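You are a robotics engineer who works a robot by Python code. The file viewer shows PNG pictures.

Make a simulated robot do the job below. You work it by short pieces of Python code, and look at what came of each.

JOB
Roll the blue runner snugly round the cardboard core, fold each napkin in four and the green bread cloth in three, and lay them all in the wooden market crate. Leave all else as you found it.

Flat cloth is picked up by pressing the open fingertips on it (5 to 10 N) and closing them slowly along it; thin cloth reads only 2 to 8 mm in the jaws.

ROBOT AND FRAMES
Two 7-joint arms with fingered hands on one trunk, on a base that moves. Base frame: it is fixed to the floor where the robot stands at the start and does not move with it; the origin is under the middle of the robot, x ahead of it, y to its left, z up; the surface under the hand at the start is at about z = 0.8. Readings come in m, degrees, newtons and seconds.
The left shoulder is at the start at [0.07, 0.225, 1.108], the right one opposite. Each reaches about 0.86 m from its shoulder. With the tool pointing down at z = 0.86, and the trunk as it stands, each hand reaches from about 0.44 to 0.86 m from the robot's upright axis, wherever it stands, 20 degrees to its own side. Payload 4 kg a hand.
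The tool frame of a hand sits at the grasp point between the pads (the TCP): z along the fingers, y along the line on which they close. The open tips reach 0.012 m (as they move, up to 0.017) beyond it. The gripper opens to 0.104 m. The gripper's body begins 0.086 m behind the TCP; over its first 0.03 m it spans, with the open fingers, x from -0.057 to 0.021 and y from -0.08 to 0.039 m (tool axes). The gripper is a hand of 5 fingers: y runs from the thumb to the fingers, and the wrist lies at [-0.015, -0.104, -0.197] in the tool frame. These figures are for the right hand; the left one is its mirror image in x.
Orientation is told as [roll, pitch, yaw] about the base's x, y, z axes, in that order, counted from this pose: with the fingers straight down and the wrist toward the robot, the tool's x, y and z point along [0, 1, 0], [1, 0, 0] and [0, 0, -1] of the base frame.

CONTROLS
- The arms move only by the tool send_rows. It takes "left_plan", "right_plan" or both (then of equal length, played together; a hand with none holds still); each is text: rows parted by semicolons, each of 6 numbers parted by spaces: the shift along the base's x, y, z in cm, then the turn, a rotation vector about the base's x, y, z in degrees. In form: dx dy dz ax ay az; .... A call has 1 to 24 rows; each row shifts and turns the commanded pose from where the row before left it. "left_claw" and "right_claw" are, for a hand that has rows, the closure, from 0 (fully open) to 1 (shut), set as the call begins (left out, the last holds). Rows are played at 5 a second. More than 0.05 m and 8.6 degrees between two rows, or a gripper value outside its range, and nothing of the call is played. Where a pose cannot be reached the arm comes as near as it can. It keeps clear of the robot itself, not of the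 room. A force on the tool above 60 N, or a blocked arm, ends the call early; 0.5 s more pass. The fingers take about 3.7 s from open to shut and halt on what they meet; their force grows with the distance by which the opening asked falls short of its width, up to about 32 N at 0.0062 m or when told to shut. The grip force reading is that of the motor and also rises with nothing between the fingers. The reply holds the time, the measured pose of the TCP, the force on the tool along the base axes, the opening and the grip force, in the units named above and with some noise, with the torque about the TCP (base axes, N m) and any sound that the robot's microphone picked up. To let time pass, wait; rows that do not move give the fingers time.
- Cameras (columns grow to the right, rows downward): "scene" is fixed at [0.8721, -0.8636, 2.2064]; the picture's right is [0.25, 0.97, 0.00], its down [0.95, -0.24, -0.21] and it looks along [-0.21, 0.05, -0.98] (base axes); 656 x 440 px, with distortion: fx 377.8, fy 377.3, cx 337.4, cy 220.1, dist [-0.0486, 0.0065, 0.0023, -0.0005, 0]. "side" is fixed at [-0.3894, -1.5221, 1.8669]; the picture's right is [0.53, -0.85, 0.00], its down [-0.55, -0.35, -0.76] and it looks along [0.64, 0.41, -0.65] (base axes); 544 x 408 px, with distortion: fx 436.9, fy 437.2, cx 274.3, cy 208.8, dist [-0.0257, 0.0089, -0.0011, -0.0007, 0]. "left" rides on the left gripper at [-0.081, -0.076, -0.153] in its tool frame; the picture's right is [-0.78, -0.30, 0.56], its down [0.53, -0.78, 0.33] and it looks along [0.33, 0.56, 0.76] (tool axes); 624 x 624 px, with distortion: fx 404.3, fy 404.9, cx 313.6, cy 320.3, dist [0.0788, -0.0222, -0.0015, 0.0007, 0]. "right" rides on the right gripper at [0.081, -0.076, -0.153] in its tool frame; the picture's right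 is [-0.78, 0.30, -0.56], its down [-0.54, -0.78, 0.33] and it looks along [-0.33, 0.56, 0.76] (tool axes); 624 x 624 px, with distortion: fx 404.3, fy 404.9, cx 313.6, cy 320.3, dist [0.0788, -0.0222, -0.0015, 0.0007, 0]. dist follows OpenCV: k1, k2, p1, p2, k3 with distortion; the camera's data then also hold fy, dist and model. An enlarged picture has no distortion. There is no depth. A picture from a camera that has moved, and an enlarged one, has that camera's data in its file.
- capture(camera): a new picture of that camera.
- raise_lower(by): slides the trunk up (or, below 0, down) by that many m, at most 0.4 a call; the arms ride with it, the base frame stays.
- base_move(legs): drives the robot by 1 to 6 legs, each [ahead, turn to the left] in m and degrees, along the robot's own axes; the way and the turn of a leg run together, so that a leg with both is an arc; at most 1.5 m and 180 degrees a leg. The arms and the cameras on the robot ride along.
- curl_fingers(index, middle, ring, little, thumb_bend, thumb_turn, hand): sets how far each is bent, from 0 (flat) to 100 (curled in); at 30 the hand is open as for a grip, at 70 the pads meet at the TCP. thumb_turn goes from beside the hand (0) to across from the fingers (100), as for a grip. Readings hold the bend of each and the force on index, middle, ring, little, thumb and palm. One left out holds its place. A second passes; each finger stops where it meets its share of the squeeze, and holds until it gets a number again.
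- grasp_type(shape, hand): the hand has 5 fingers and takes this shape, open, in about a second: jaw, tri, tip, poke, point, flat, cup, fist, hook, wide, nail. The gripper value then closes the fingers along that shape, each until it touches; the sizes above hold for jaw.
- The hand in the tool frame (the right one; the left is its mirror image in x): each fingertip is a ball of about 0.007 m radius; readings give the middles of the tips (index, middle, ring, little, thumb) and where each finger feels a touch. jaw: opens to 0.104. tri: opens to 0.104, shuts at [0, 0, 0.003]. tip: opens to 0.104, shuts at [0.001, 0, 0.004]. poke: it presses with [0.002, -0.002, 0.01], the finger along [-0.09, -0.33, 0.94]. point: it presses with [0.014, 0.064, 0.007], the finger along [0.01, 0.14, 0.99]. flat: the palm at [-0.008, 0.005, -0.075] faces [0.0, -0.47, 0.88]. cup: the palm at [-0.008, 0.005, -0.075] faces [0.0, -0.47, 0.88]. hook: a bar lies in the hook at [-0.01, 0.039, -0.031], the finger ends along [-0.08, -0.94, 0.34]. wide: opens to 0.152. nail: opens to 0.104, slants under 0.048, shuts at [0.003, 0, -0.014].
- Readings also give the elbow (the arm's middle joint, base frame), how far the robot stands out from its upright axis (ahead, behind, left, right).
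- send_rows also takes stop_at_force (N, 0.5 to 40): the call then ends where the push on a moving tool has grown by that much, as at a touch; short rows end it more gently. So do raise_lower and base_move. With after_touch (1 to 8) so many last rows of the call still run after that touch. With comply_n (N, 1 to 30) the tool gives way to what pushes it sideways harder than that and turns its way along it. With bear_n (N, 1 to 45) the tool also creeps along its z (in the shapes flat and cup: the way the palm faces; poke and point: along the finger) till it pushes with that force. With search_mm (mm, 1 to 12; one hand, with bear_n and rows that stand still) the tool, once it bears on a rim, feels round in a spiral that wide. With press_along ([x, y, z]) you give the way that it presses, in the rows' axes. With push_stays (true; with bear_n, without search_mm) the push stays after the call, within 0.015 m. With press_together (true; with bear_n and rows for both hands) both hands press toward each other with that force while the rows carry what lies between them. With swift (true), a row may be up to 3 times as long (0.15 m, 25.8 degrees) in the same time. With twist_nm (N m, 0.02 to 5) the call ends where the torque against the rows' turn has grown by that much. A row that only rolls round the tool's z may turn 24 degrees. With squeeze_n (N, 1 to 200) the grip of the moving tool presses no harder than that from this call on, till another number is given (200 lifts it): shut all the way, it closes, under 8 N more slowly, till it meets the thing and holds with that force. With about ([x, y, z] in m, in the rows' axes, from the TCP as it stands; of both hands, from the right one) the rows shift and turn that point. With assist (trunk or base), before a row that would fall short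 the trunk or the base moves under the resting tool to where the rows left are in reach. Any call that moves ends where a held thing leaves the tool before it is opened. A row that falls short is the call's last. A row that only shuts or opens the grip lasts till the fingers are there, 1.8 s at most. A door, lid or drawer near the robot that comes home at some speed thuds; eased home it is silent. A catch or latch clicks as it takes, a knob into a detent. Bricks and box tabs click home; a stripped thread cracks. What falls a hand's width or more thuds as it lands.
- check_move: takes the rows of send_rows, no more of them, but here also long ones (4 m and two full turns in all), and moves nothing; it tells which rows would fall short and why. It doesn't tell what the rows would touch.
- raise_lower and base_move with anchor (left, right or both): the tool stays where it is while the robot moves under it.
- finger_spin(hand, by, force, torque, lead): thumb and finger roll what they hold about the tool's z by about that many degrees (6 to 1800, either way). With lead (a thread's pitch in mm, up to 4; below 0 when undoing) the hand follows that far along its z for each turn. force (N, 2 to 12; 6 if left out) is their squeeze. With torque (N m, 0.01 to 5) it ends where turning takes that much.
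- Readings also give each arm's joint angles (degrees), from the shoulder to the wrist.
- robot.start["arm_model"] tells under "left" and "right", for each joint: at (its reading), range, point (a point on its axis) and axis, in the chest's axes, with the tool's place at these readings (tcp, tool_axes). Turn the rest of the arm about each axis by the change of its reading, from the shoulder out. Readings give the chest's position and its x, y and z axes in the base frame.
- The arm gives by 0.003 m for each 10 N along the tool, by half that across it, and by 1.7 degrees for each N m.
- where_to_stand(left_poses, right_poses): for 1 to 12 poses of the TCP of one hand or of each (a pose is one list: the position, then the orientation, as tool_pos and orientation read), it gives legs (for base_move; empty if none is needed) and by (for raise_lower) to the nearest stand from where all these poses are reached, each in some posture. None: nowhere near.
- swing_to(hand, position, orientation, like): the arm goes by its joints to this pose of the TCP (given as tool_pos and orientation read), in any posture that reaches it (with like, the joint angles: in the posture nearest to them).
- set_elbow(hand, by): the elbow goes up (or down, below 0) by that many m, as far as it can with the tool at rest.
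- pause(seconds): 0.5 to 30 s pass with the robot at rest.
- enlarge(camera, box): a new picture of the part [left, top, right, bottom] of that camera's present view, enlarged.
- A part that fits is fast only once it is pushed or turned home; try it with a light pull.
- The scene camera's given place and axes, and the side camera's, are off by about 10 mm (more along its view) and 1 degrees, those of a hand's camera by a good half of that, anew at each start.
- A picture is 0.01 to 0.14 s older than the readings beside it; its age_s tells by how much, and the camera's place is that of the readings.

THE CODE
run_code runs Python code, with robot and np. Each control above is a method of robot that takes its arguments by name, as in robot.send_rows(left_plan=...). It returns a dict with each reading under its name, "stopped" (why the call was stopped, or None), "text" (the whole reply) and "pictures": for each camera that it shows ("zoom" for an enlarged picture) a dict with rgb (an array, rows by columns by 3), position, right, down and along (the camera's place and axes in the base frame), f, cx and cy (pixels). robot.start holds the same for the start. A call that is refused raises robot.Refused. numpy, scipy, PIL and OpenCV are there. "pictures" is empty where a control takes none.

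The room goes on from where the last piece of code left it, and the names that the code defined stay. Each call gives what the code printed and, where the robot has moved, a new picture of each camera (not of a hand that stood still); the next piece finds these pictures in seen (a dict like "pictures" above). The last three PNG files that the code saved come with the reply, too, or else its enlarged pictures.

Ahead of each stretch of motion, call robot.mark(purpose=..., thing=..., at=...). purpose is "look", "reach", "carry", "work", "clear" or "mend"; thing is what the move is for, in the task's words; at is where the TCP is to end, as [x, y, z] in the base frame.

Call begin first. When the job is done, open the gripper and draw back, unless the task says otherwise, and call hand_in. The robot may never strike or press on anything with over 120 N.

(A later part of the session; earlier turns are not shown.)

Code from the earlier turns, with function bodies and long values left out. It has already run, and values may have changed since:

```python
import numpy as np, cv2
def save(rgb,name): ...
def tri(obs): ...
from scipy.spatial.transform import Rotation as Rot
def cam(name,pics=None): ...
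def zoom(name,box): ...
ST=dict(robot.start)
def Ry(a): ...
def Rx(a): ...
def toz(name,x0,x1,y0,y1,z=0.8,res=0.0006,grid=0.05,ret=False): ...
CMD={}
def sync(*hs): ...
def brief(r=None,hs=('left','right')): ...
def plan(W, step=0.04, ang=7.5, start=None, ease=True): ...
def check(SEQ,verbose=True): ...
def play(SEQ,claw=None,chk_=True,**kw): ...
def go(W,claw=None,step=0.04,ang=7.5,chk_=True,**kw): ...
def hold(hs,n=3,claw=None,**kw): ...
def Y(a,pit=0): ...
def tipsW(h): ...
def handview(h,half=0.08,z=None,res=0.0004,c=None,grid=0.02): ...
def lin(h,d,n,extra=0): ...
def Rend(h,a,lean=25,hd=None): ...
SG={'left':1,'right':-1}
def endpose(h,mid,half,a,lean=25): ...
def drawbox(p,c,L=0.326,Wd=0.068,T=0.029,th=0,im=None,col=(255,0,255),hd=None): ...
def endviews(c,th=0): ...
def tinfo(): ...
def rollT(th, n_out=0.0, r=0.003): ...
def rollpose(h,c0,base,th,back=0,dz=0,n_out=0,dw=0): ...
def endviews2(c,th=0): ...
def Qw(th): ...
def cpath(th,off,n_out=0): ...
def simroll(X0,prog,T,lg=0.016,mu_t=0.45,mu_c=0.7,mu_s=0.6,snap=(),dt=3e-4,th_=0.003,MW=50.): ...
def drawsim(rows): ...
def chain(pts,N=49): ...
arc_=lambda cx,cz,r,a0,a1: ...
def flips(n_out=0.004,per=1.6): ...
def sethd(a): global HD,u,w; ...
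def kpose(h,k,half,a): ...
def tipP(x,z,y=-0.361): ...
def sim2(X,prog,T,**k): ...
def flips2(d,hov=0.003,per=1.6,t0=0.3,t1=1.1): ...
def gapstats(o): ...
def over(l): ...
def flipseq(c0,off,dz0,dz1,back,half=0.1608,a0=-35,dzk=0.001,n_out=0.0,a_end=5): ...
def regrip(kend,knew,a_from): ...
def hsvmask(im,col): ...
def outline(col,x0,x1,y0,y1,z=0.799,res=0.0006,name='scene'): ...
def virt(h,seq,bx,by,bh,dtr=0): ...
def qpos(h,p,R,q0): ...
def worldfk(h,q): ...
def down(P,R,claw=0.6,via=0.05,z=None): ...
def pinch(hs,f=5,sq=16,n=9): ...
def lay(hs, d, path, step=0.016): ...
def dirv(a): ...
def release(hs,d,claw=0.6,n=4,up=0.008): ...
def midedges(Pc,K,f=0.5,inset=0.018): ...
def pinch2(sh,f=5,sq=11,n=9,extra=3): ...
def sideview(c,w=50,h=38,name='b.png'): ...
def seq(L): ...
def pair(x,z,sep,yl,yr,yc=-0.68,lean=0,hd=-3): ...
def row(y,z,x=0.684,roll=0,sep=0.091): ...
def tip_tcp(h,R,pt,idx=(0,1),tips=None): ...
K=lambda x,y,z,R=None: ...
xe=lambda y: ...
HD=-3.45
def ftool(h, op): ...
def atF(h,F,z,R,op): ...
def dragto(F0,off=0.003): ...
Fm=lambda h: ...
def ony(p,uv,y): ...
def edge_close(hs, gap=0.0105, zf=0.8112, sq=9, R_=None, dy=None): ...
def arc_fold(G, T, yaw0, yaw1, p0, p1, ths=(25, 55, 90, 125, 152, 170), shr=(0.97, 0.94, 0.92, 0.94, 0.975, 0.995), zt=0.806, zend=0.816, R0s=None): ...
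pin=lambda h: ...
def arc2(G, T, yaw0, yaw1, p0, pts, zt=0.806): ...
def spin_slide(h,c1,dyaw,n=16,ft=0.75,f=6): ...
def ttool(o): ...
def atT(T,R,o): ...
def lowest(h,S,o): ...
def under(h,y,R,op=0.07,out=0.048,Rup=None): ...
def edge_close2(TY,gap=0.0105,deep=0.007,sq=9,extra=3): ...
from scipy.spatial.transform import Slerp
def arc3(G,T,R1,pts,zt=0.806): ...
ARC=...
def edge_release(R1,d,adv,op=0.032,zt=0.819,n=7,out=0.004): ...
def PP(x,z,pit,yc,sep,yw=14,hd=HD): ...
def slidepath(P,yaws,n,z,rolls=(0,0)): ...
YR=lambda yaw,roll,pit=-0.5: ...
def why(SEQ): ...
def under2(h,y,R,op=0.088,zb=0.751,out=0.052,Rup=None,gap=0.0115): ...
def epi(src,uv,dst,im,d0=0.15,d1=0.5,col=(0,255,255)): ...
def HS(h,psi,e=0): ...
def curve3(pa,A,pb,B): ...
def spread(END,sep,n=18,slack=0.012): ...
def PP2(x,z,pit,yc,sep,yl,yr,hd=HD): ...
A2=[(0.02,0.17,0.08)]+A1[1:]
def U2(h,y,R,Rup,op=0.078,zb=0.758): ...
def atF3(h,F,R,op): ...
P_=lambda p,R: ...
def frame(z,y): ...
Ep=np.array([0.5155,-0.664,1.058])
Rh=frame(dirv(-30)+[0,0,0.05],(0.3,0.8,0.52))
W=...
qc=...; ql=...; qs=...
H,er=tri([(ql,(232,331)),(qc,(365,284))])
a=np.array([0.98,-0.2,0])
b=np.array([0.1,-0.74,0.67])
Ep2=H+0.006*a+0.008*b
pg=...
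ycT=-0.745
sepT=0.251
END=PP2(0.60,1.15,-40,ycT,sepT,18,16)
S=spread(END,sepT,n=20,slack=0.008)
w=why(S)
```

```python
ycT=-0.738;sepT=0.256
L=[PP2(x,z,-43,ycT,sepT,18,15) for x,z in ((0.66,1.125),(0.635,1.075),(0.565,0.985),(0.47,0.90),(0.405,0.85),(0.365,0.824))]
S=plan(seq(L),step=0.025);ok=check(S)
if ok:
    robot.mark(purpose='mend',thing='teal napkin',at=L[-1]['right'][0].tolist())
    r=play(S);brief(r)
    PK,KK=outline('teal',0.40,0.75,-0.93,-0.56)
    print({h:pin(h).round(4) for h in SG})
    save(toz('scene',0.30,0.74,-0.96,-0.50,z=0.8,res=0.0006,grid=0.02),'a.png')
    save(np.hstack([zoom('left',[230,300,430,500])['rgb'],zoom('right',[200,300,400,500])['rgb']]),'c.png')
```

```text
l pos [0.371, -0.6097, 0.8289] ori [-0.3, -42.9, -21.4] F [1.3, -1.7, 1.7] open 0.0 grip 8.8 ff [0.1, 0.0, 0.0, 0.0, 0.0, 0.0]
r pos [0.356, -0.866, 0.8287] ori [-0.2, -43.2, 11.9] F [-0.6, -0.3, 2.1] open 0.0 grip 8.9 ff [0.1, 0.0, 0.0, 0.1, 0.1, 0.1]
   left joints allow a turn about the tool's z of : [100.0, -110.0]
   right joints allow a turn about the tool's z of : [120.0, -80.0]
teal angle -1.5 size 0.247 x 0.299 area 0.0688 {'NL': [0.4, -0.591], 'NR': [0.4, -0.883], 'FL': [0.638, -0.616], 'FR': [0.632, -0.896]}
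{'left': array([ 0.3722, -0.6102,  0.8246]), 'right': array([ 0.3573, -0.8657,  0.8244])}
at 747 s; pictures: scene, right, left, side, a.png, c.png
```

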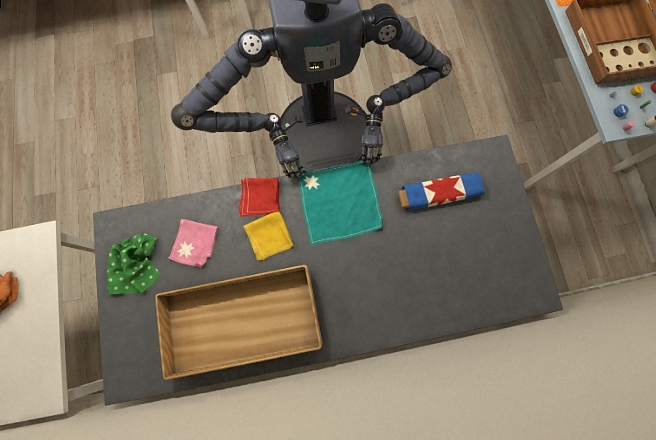

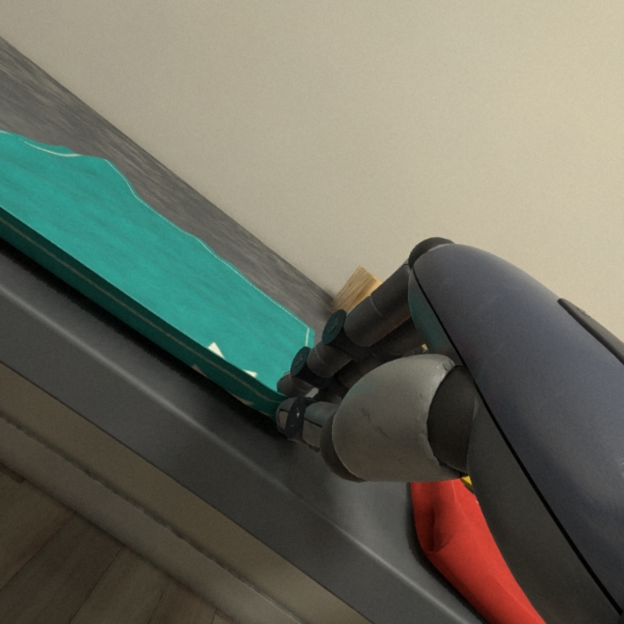

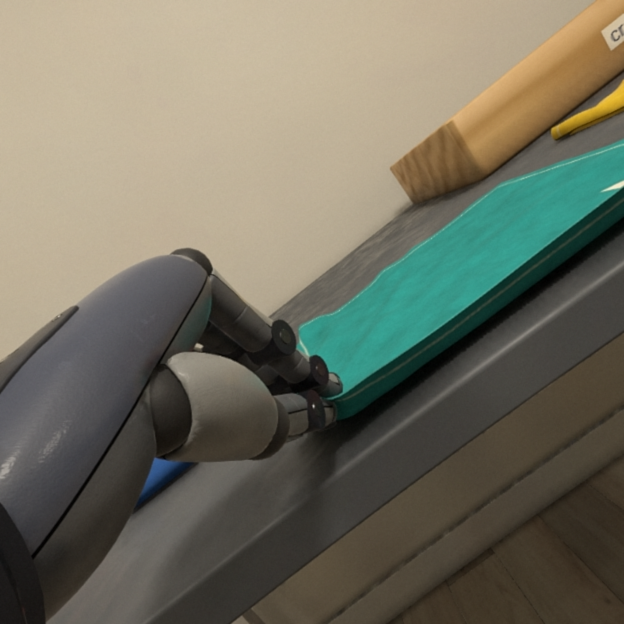

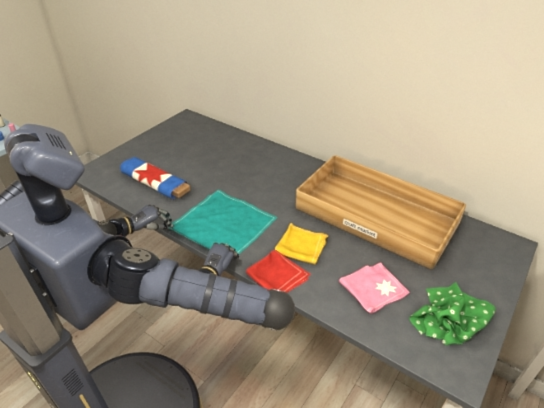

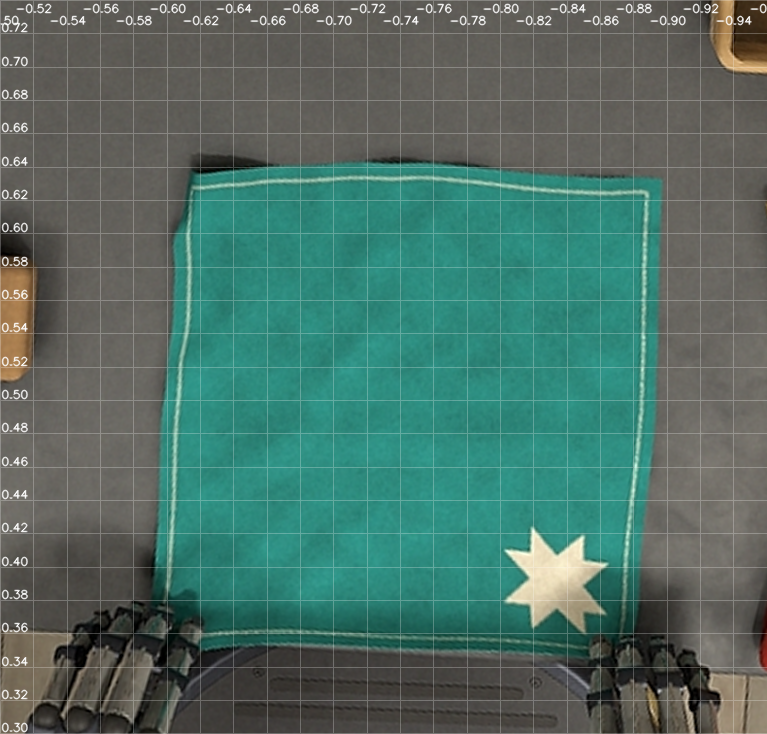

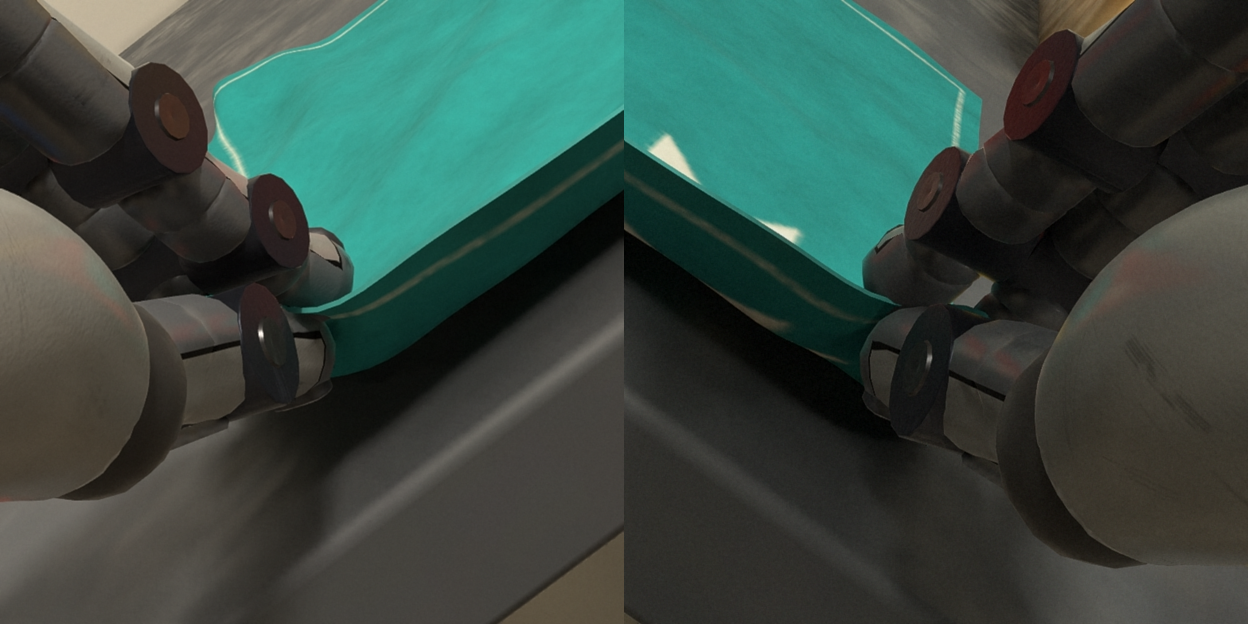

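```python
sync();G={h:pin(h) for h in SG};hd=-2.7;d=dirv(hd);e=dirv(hd+90)
T={'left':np.array([0.626,-0.624,0]),'right':np.array([0.614,-0.879,0])}
R1={'left':Y(hd-15,16),'right':Y(hd+13,16)}
WY=arc3(G,T,R1,A2);S=plan(WY,0.018,5.5);ok=check(S);print(ok,len(S['left']))
if ok:
    robot.mark(purpose='mend',thing='teal napkin',at=WY['left'][-1][0].tolist())
    r=play(S);brief(r)
    save(toz('scene',0.42,0.74,-0.96,-0.52,z=0.803,res=0.0006,grid=0.02),'a.png')
    save(np.hstack([zoom('left',[200,280,460,540])['rgb'],zoom('right',[170,280,430,540])['rgb']]),'c.png')
```

```text
True 22
l pos [0.6292, -0.6248, 0.8208] ori [0.3, 15.9, -18.0] F [1.6, -0.1, 0.9] open 0.0 grip 8.8 ff [0.0, 0.0, 0.1, 0.0, 0.0, 0.0]
r pos [0.6173, -0.8786, 0.8213] ori [-0.2, 16.2, 10.0] F [0.9, -1.0, 0.9] open 0.0 grip 8.5 ff [0.1, 0.0, 0.1, 0.0, 0.1, 0.0]
   left joints allow a turn about the tool's z of : [30.0, -50.0]
   right joints allow a turn about the tool's z of : [70.0, -40.0]
at 752 s; pictures: scene, right, left, side, a.png, c.png
```

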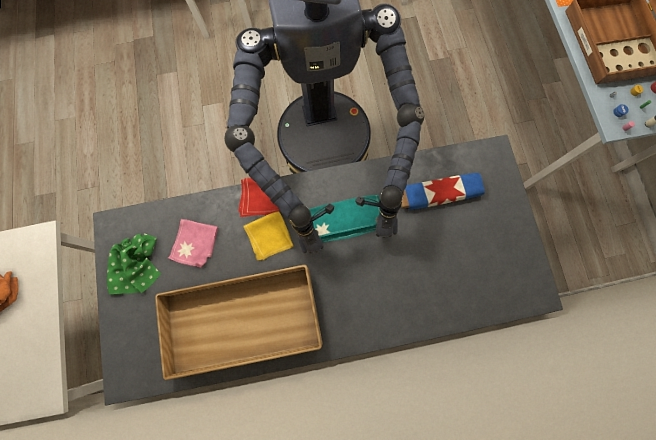

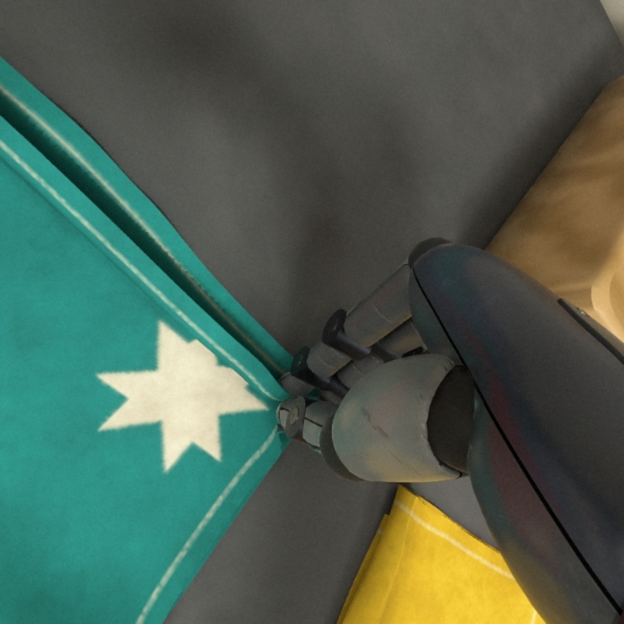

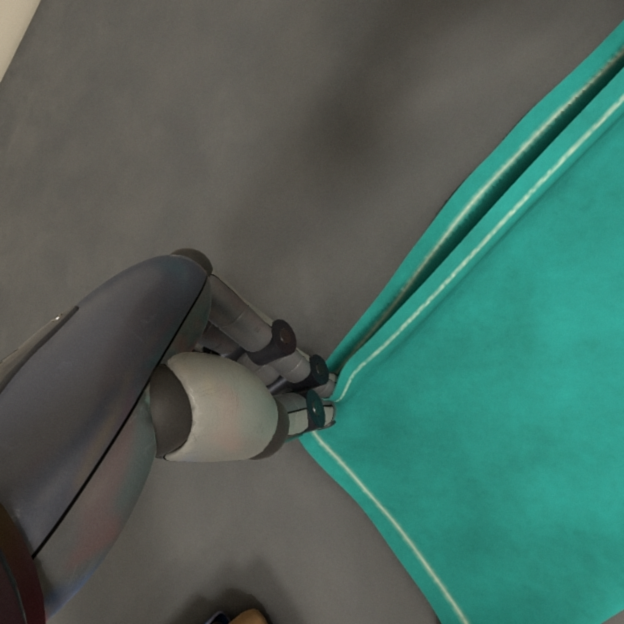

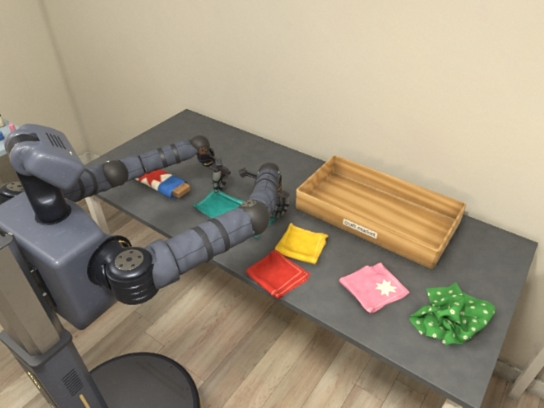

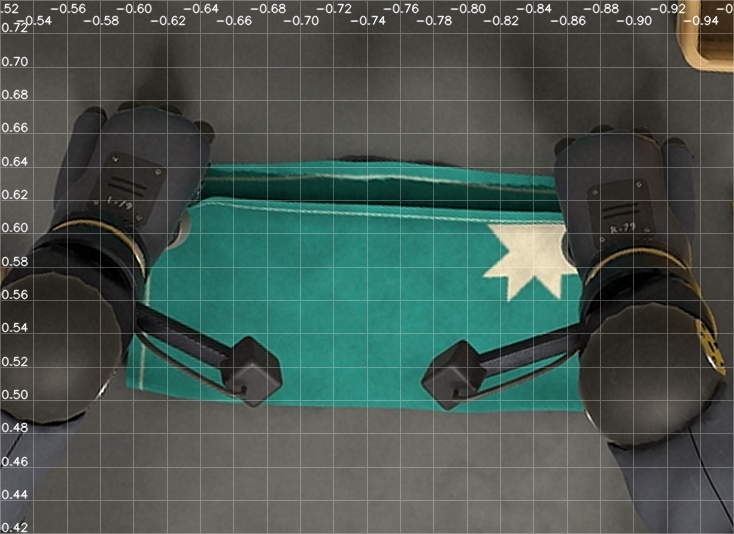

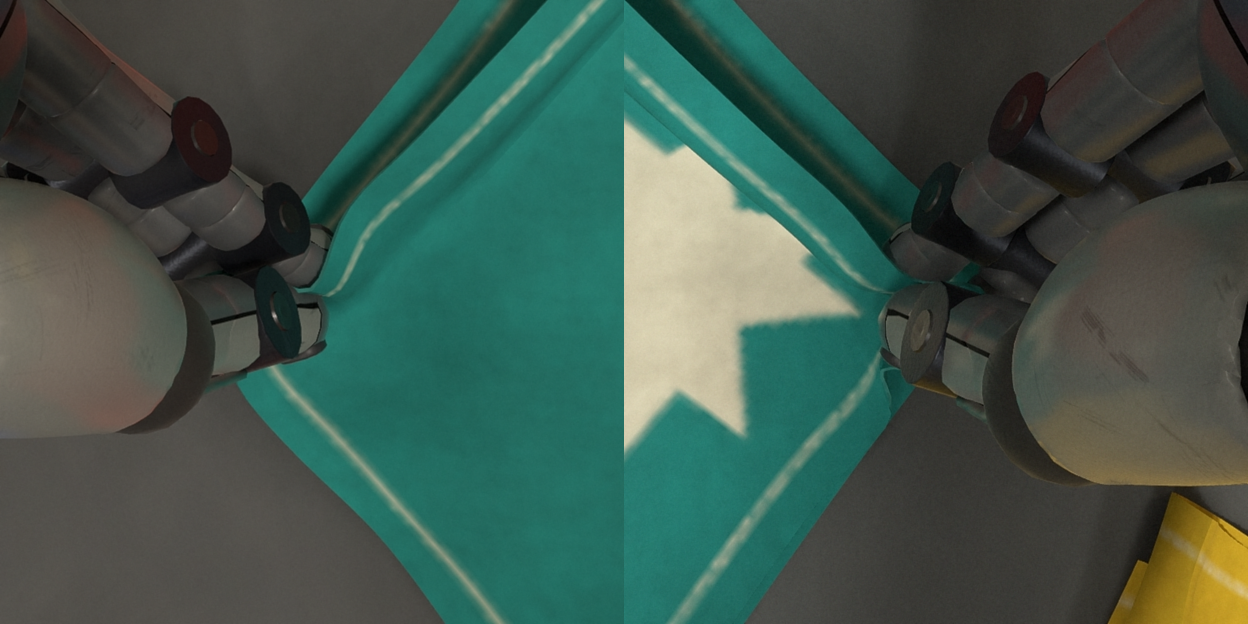

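```python
robot.mark(purpose='mend',thing='teal napkin',at=[0.61,-0.86,0.88])
edge_release({'left':Y(hd-15,2),'right':Y(hd+13,2)},d,{'left':0.021,'right':0.021},op=0.034,zt=0.8175,out=0.0)
r=go({h:[(CMD[h][0]+d*0.004+[0,0,0.02],CMD[h][1]),(CMD[h][0]+SG[h]*e*(0.04 if h=='left' else -0.01)+[-0.05,0,0.07],Y(hd-SG[h]*32,-4))] for h in SG},step=0.025);brief(r)
save(toz('scene',0.42,0.74,-0.96,-0.52,z=0.803,res=0.0006,grid=0.02),'a.png')
```

```text
l pos [0.6172, -0.59, 0.889] ori [0.1, -4.0, -34.9] F [0.0, 0.0, 0.0] open 0.0337 grip 0.1 ff [0.0, 0.0, 0.1, 0.0, 0.0, 0.0]
r pos [0.6047, -0.867, 0.8901] ori [-0.3, -4.1, 29.2] F [0.3, -0.8, -0.1] open 0.0343 grip 0.0 ff [0.0, 0.1, 0.1, 0.0, 0.0, 0.0]
   left joints allow a turn about the tool's z of : [60.0, -130.0]
   right joints allow a turn about the tool's z of : [130.0, -70.0]
at 756 s; pictures: scene, right, left, side, a.png
```

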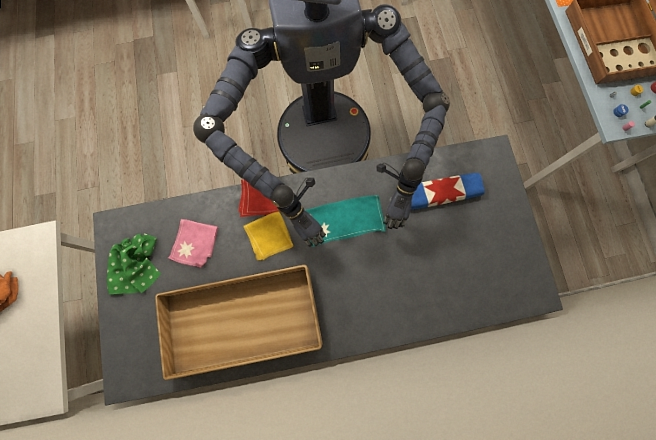

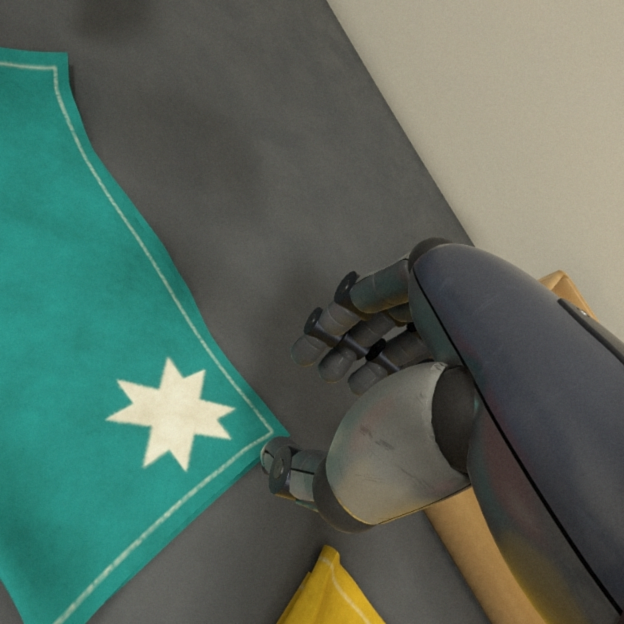

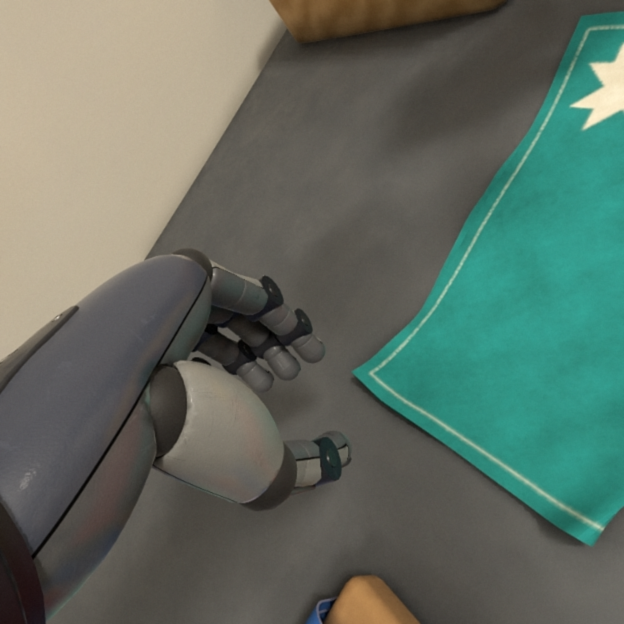

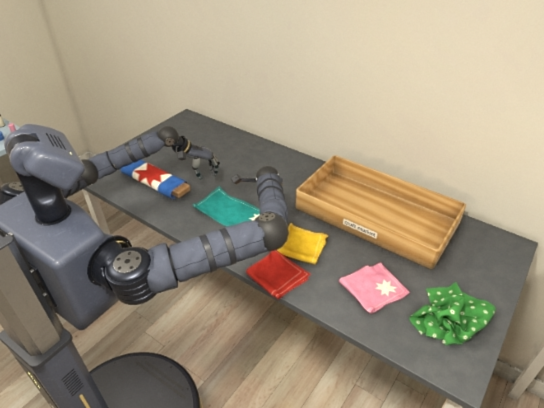

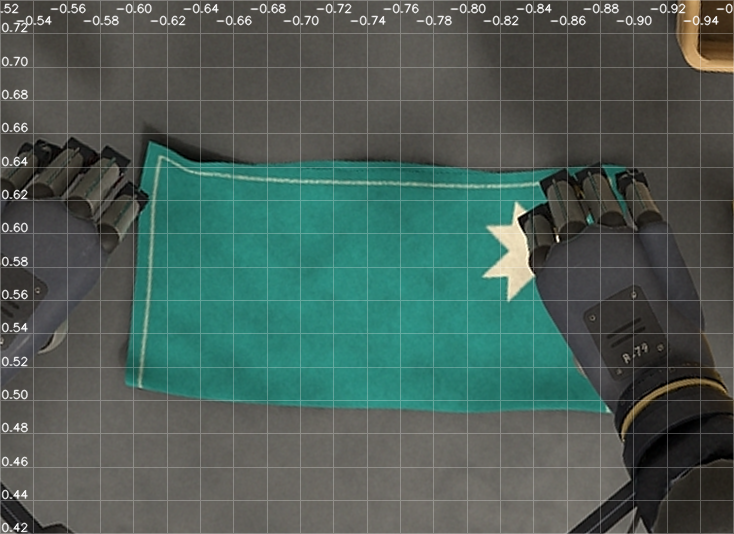

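```python
c0=np.array([0.569,-0.748,0]);c1=np.array([xe(-0.745)-0.025+0.147,-0.745,0])
W={'right':[((0.578,-0.805,0.875),Y(62)),((c0[0],c0[1],0.845),Y(87,-0.5)),((c0[0],c0[1],0.818),Y(87,-0.5))],
   'left':[((0.56,-0.555,0.905),Y(-36,-6)),((0.50,-0.525,0.905),Y(-38,-12)),((0.46,-0.52,0.90),Y(-38,-16))]}
robot.mark(purpose='mend',thing='teal napkin',at=[c0[0],c0[1],0.813])
r=go(W,claw={'right':0.08,'left':0.2},step=0.03,ang=6.5)
hold(['right'],4,bear_n=6);sync('right');brief(hs=['right'])
robot.mark(purpose='mend',thing='teal napkin',at=[c1[0],c1[1],0.813])
r=play(spin_slide('right',c1,-93.5,n=17),bear_n=6);sync('right');brief(r)
save(toz('scene',0.28,0.70,-0.96,-0.54,z=0.802,res=0.0006,grid=0.02),'a.png')
```

```text
r pos [0.5692, -0.7479, 0.8118] ori [-0.2, -0.7, 86.7] F [-0.2, -0.4, 4.2] open 0.0954 grip 0.1 ff [0.0, 0.0, 0.0, 0.0, 0.0, 0.0]
l pos [0.4599, -0.5193, 0.8999] ori [0.4, -16.1, -38.2] F [0.3, -0.8, 0.0] open 0.0845 grip 0.0 ff [0.1, 0.1, 0.0, 0.0, 0.1, 0.0]
r pos [0.4692, -0.7445, 0.8117] ori [0.1, -0.8, -6.4] F [0.8, -0.6, 6.7] open 0.0921 grip 0.2 ff [0.0, 0.0, 0.0, 0.1, 0.0, 0.0]
   right joints allow a turn about the tool's z of : [110.0, -220.0]
at 764 s; pictures: scene, right, left, side, a.png
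```

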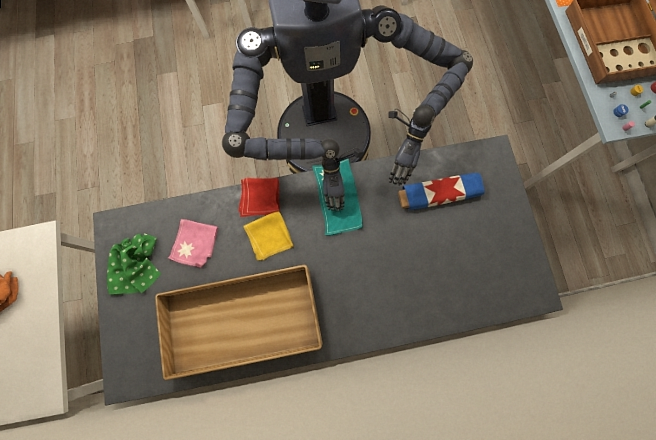

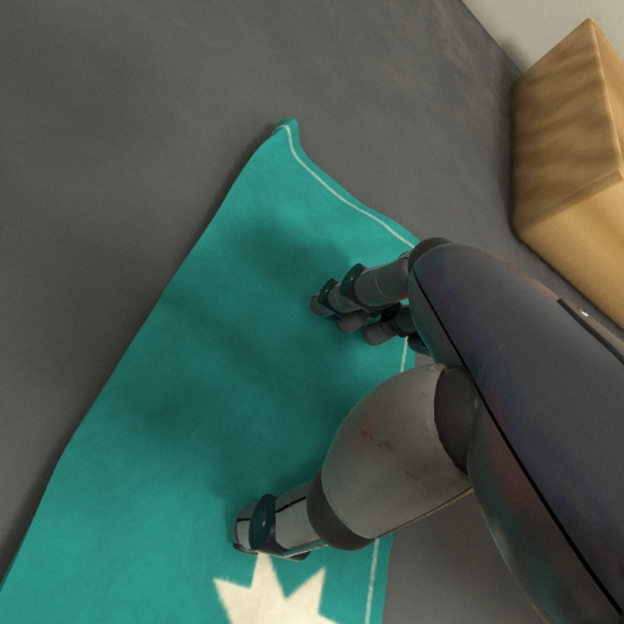

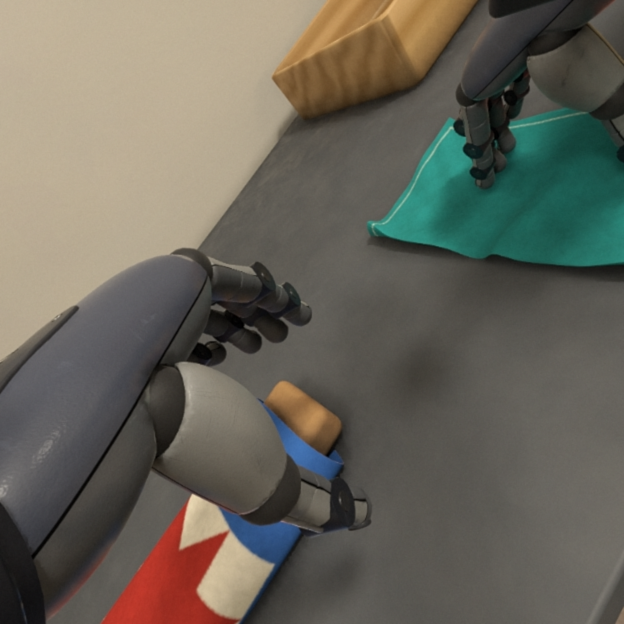

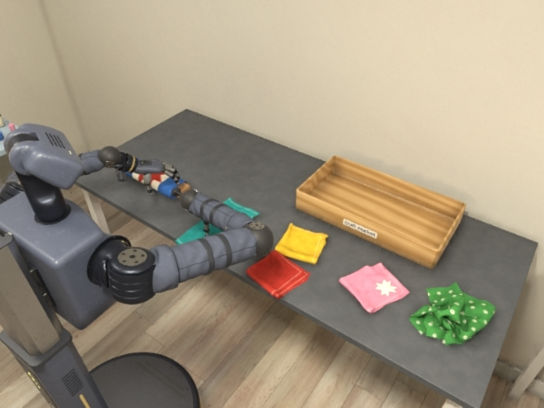

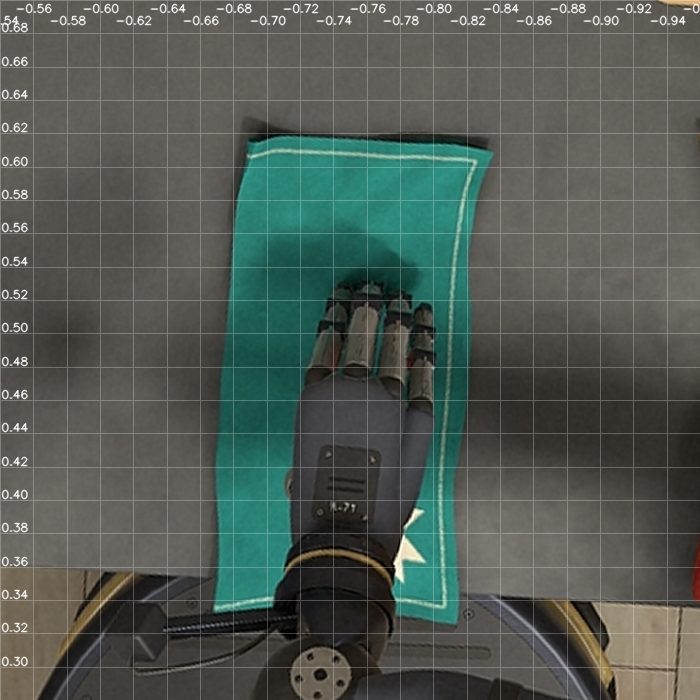

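```python
sync();TY={'left':-0.690,'right':-0.792}
RG={h:Y(HD-SG[h]*25,-43) for h in SG};p,R=CMD['right']
W={'right':[(p+[0,0,0.025],R),((0.405,-0.80,0.868),Y(8,-16))]+U2('right',TY['right'],RG['right'],Y(HD+24,-30),zb=0.76),
   'left':[((0.45,-0.535,0.895),Y(-37,-18)),((0.40,-0.615,0.875),Y(-33,-20))]+U2('left',TY['left'],RG['left'],Y(HD-27,-30))}
S=plan(W,0.024,6);ok=check(S)
if ok:
    robot.mark(purpose='mend',thing='teal napkin',at=W['right'][-1][0].tolist())
    r=play({h:S[h][:2] for h in S},chk_=False);r=play({h:S[h][2:] for h in S},claw=1-0.078/0.103,chk_=False);brief(r)
    for h in SG: print(tipsW(h).round(3)[[0,1,4]].tolist())
```

```text
CHECK 16 rows: ['right hand would fall short: row 11 (row 11: joint 4 at its end (1 is at the shoulder); short by 0.017 m and 6.0 degrees; another posture of the arm reaches the last pose; with assist the robot looks for a place from which the rows are in reach)']
at 764 s; pictures: scene, side
```

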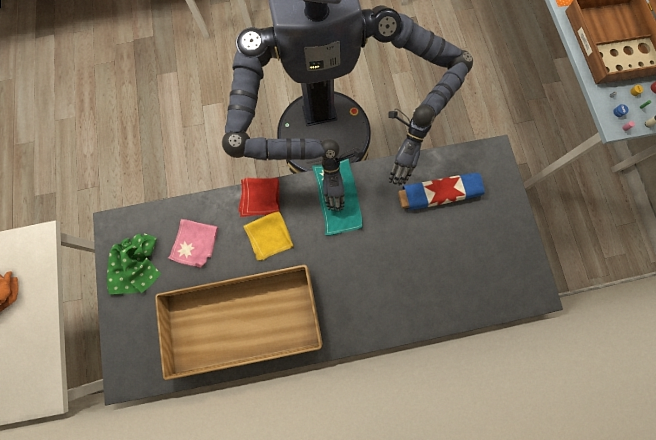

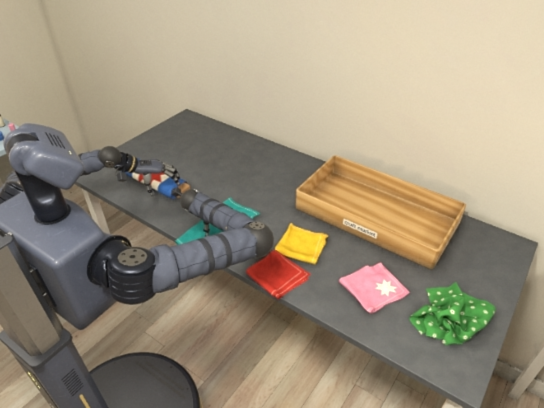

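```python
def U2(h,y,R,Rup,op=0.078,zb=0.758,out=0.052):
    U=under2(h,y,R,op=op,zb=zb,Rup=Rup,out=out);s=SG[h]
    return [(q+[0,s*k,0],Rq) for (q,Rq),k in zip(U,(0.012,0.010,0.009,0.009))]
for out,pu in ((0.046,-26),(0.043,-22),(0.04,-20)):
    Ur=U2('right',TY['right'],RG['right'],Y(HD+24,pu),zb=0.76,out=out)
    Ur[1]=atT((xe(TY['right'])-out-0.001,TY['right']-0.015,0.782),Y(HD+25,-36),0.078)
    W={'right':[(p+[0,0,0.025],R),((0.405,-0.80,0.865),Y(8,-14))]+Ur,
       'left':[((0.45,-0.535,0.895),Y(-37,-18)),((0.40,-0.615,0.875),Y(-33,-20))]+U2('left',TY['left'],RG['left'],Y(HD-27,-30),out=0.048)}
    S=plan(W,0.024,6);ok=check(S)
    if ok:break
if ok:
    robot.mark(purpose='mend',thing='teal napkin',at=W['right'][-1][0].tolist())
    r=play({h:S[h][:2] for h in S},chk_=False);r=play({h:S[h][2:] for h in S},claw=1-0.078/0.103,chk_=False);brief(r)
    for h in SG: print(tipsW(h).round(3)[[0,1,4]].tolist())
```

```text
l pos [0.3674, -0.696, 0.7925] ori [0.1, -43.0, -28.5] F [0.0, -1.6, 1.6] open 0.0762 grip 0.0 ff [0.1, 0.1, 0.0, 0.0, 0.0, 0.0]
r pos [0.3616, -0.7904, 0.7913] ori [0.2, -42.8, 21.1] F [-0.4, -0.4, 1.6] open 0.0812 grip 0.1 ff [0.0, 0.1, 0.1, 0.1, 0.0, 0.1]
   left joints allow a turn about the tool's z of : [120.0, -70.0]
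   right joints allow a turn about the tool's z of : [130.0, -100.0]
[[0.397, -0.719, 0.821], [0.405, -0.704, 0.821], [0.34, -0.68, 0.758]]
[[0.394, -0.771, 0.82], [0.4, -0.787, 0.821], [0.331, -0.802, 0.757]]
at 768 s; pictures: scene, right, left, side
```

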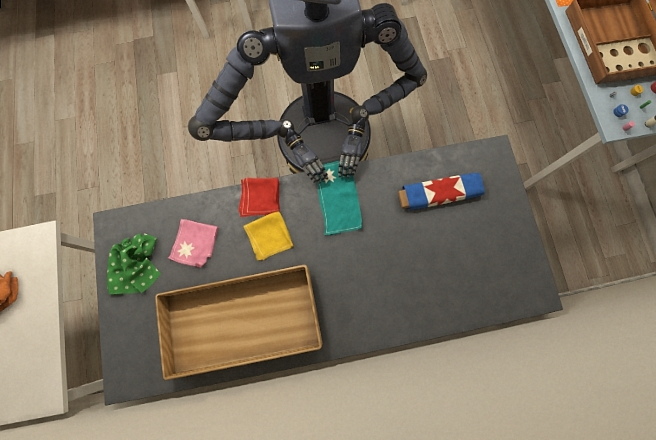

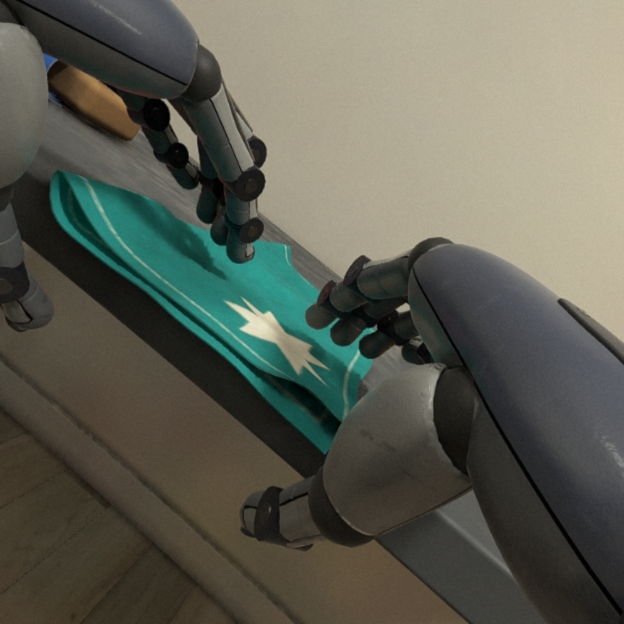

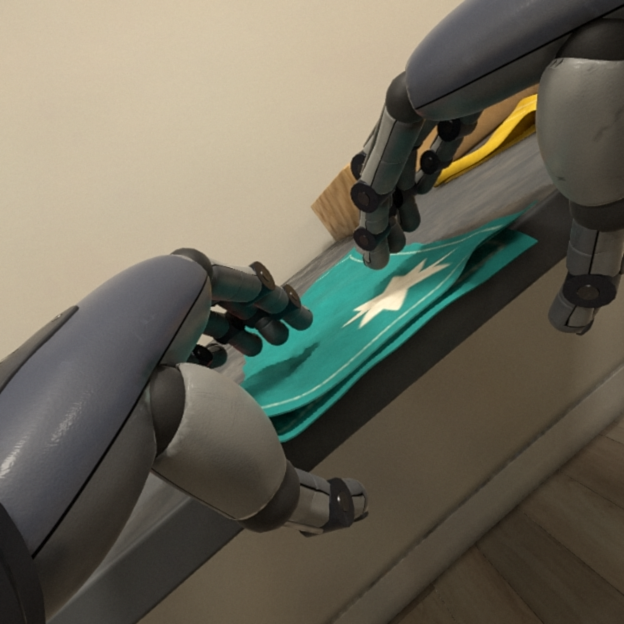

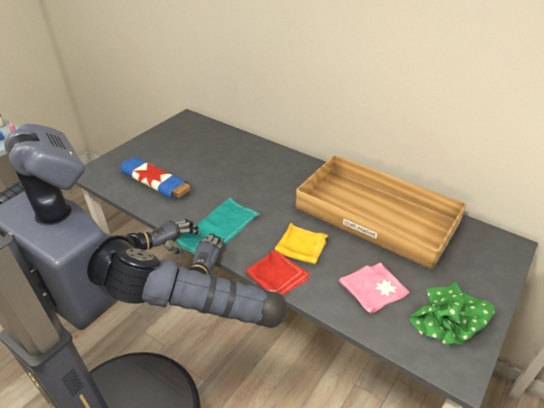

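```python
pl=cam('left');pr=cam('right');print(ony(pl,[537,240],-0.812),ony(pl,[520,214],-0.812),ony(pr,[52,205],-0.668))
r=edge_close2({'left':-0.688,'right':-0.794},deep={'left':0.003,'right':0.006},gap=0.0098)
save(np.hstack([zoom('left',[230,190,560,520])['rgb'],zoom('right',[60,180,400,520])['rgb']]),'a.png')
save(toz('scene',0.28,0.68,-0.90,-0.60,z=0.802,res=0.0005,grid=0.02),'b.png')
print({h:pin(h).round(4) for h in SG})
```

```text
[ 0.3337 -0.812   0.7895] [ 0.3339 -0.812   0.8029] [ 0.3395 -0.668   0.7968]
left open 0.0 grip 9.4 F [0.3, -2.2, 0.5] tips [[-0.0062, 0.0032, 0.0041], [0.0118, 0.0, 0.0054], [-0.0007, -0.0109, 0.0045]] [0.0, 0.1, 0.0, 0.0, 0.0, 0.0]
right open 0.0 grip 3.7 F [-0.8, 0.4, 2.3] tips [[0.0063, 0.0024, 0.0043], [-0.0115, 0.0027, 0.0057], [-0.0003, -0.0119, 0.0042]] [0.1, 0.0, 0.0, 0.0, 0.8, 0.0]
{'left': array([ 0.3482, -0.6898,  0.8114]), 'right': array([ 0.3442, -0.7933,  0.8112])}
at 772 s; pictures: scene, right, left, side, a.png, b.png
```

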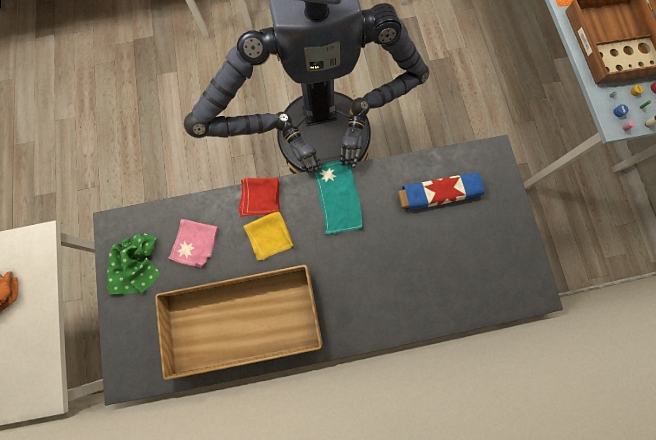

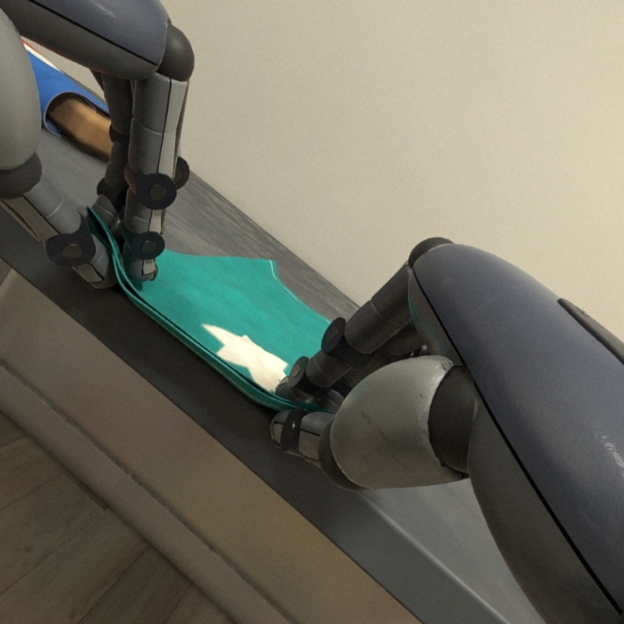

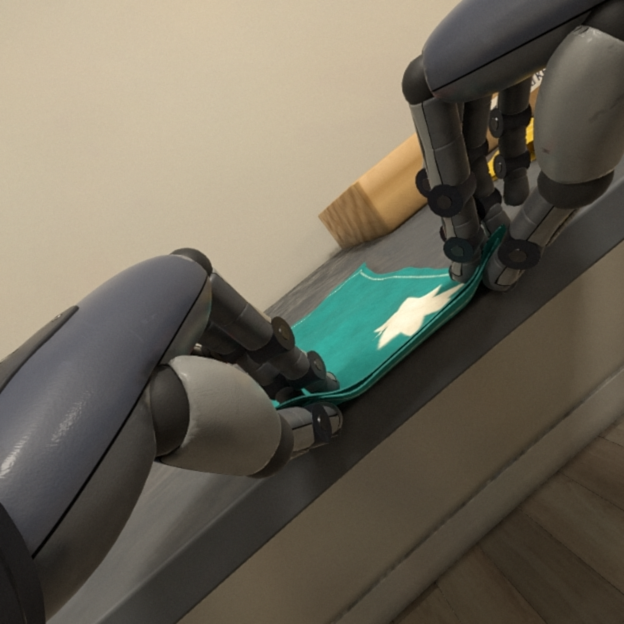

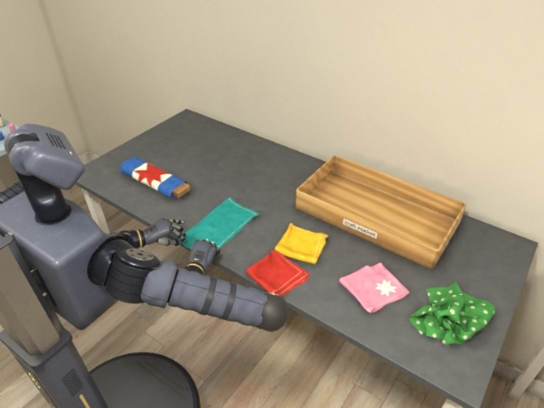

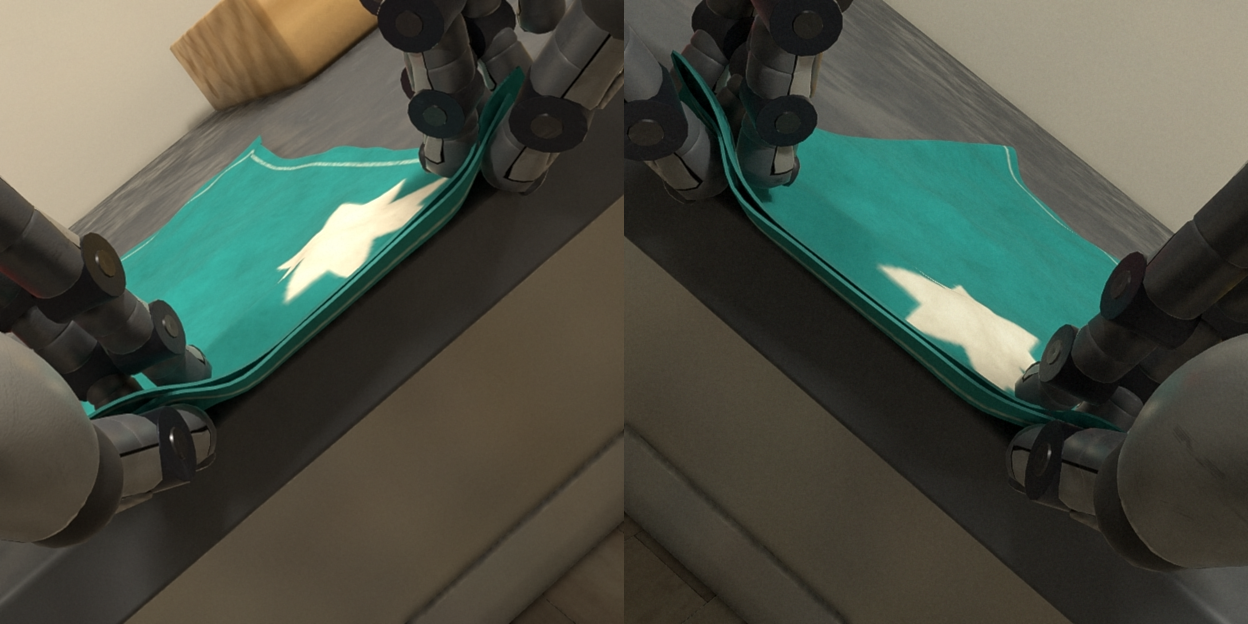

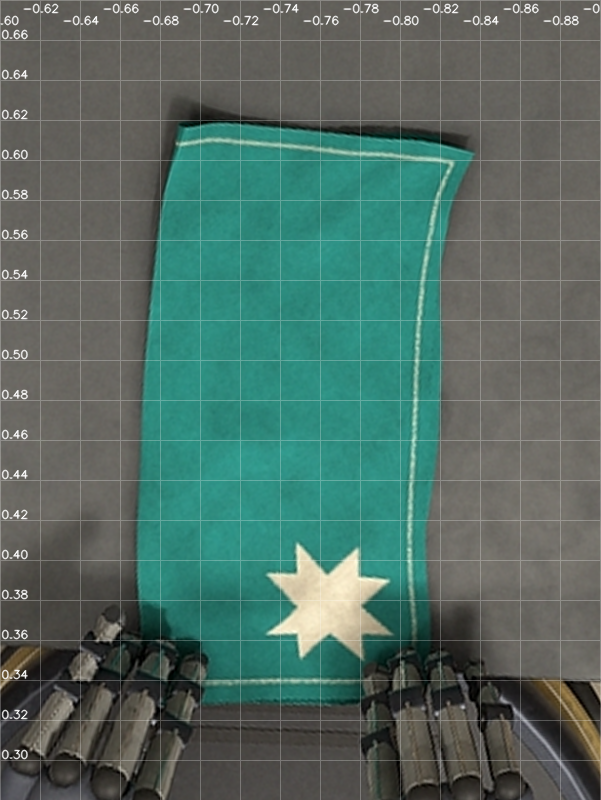

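```python
sync();G={h:pin(h) for h in SG};hd=-5;d=dirv(hd);e=dirv(hd+90)
T={'left':np.array([0.597,-0.705,0]),'right':np.array([0.587,-0.808,0])}
R1={h:Ry(12)@Rx(-SG[h]*7)@Y(hd+0.5-SG[h]*41) for h in SG}
WY=arc3(G,T,R1,ARC);S=plan(WY,0.017,5.5);ok=check(S);print(ok)
if ok:
    robot.mark(purpose='mend',thing='teal napkin',at=WY['left'][-1][0].tolist())
    r=play(S,claw=1.0,squeeze_n=9);brief(r)
    save(toz('scene',0.42,0.70,-0.90,-0.62,z=0.803,res=0.0005,grid=0.02),'a.png')
```

```text
True
l pos [0.5993, -0.7073, 0.8283] ori [-13.8, 3.3, -45.1] F [0.8, -1.9, -0.3] open 0.0 grip 9.4 ff [0.0, 0.0, 0.1, 0.0, 0.1, 0.0]
r pos [0.5894, -0.8071, 0.8272] ori [12.8, 5.9, 36.5] F [0.6, 1.5, 1.3] open 0.0 grip 9.1 ff [0.0, 0.0, 0.0, 0.0, 0.0, 0.0]
   left joints allow a turn about the tool's z of : [30.0, -90.0]
   right joints allow a turn about the tool's z of : [110.0, -40.0]
at 777 s; pictures: scene, right, left, side, a.png
```

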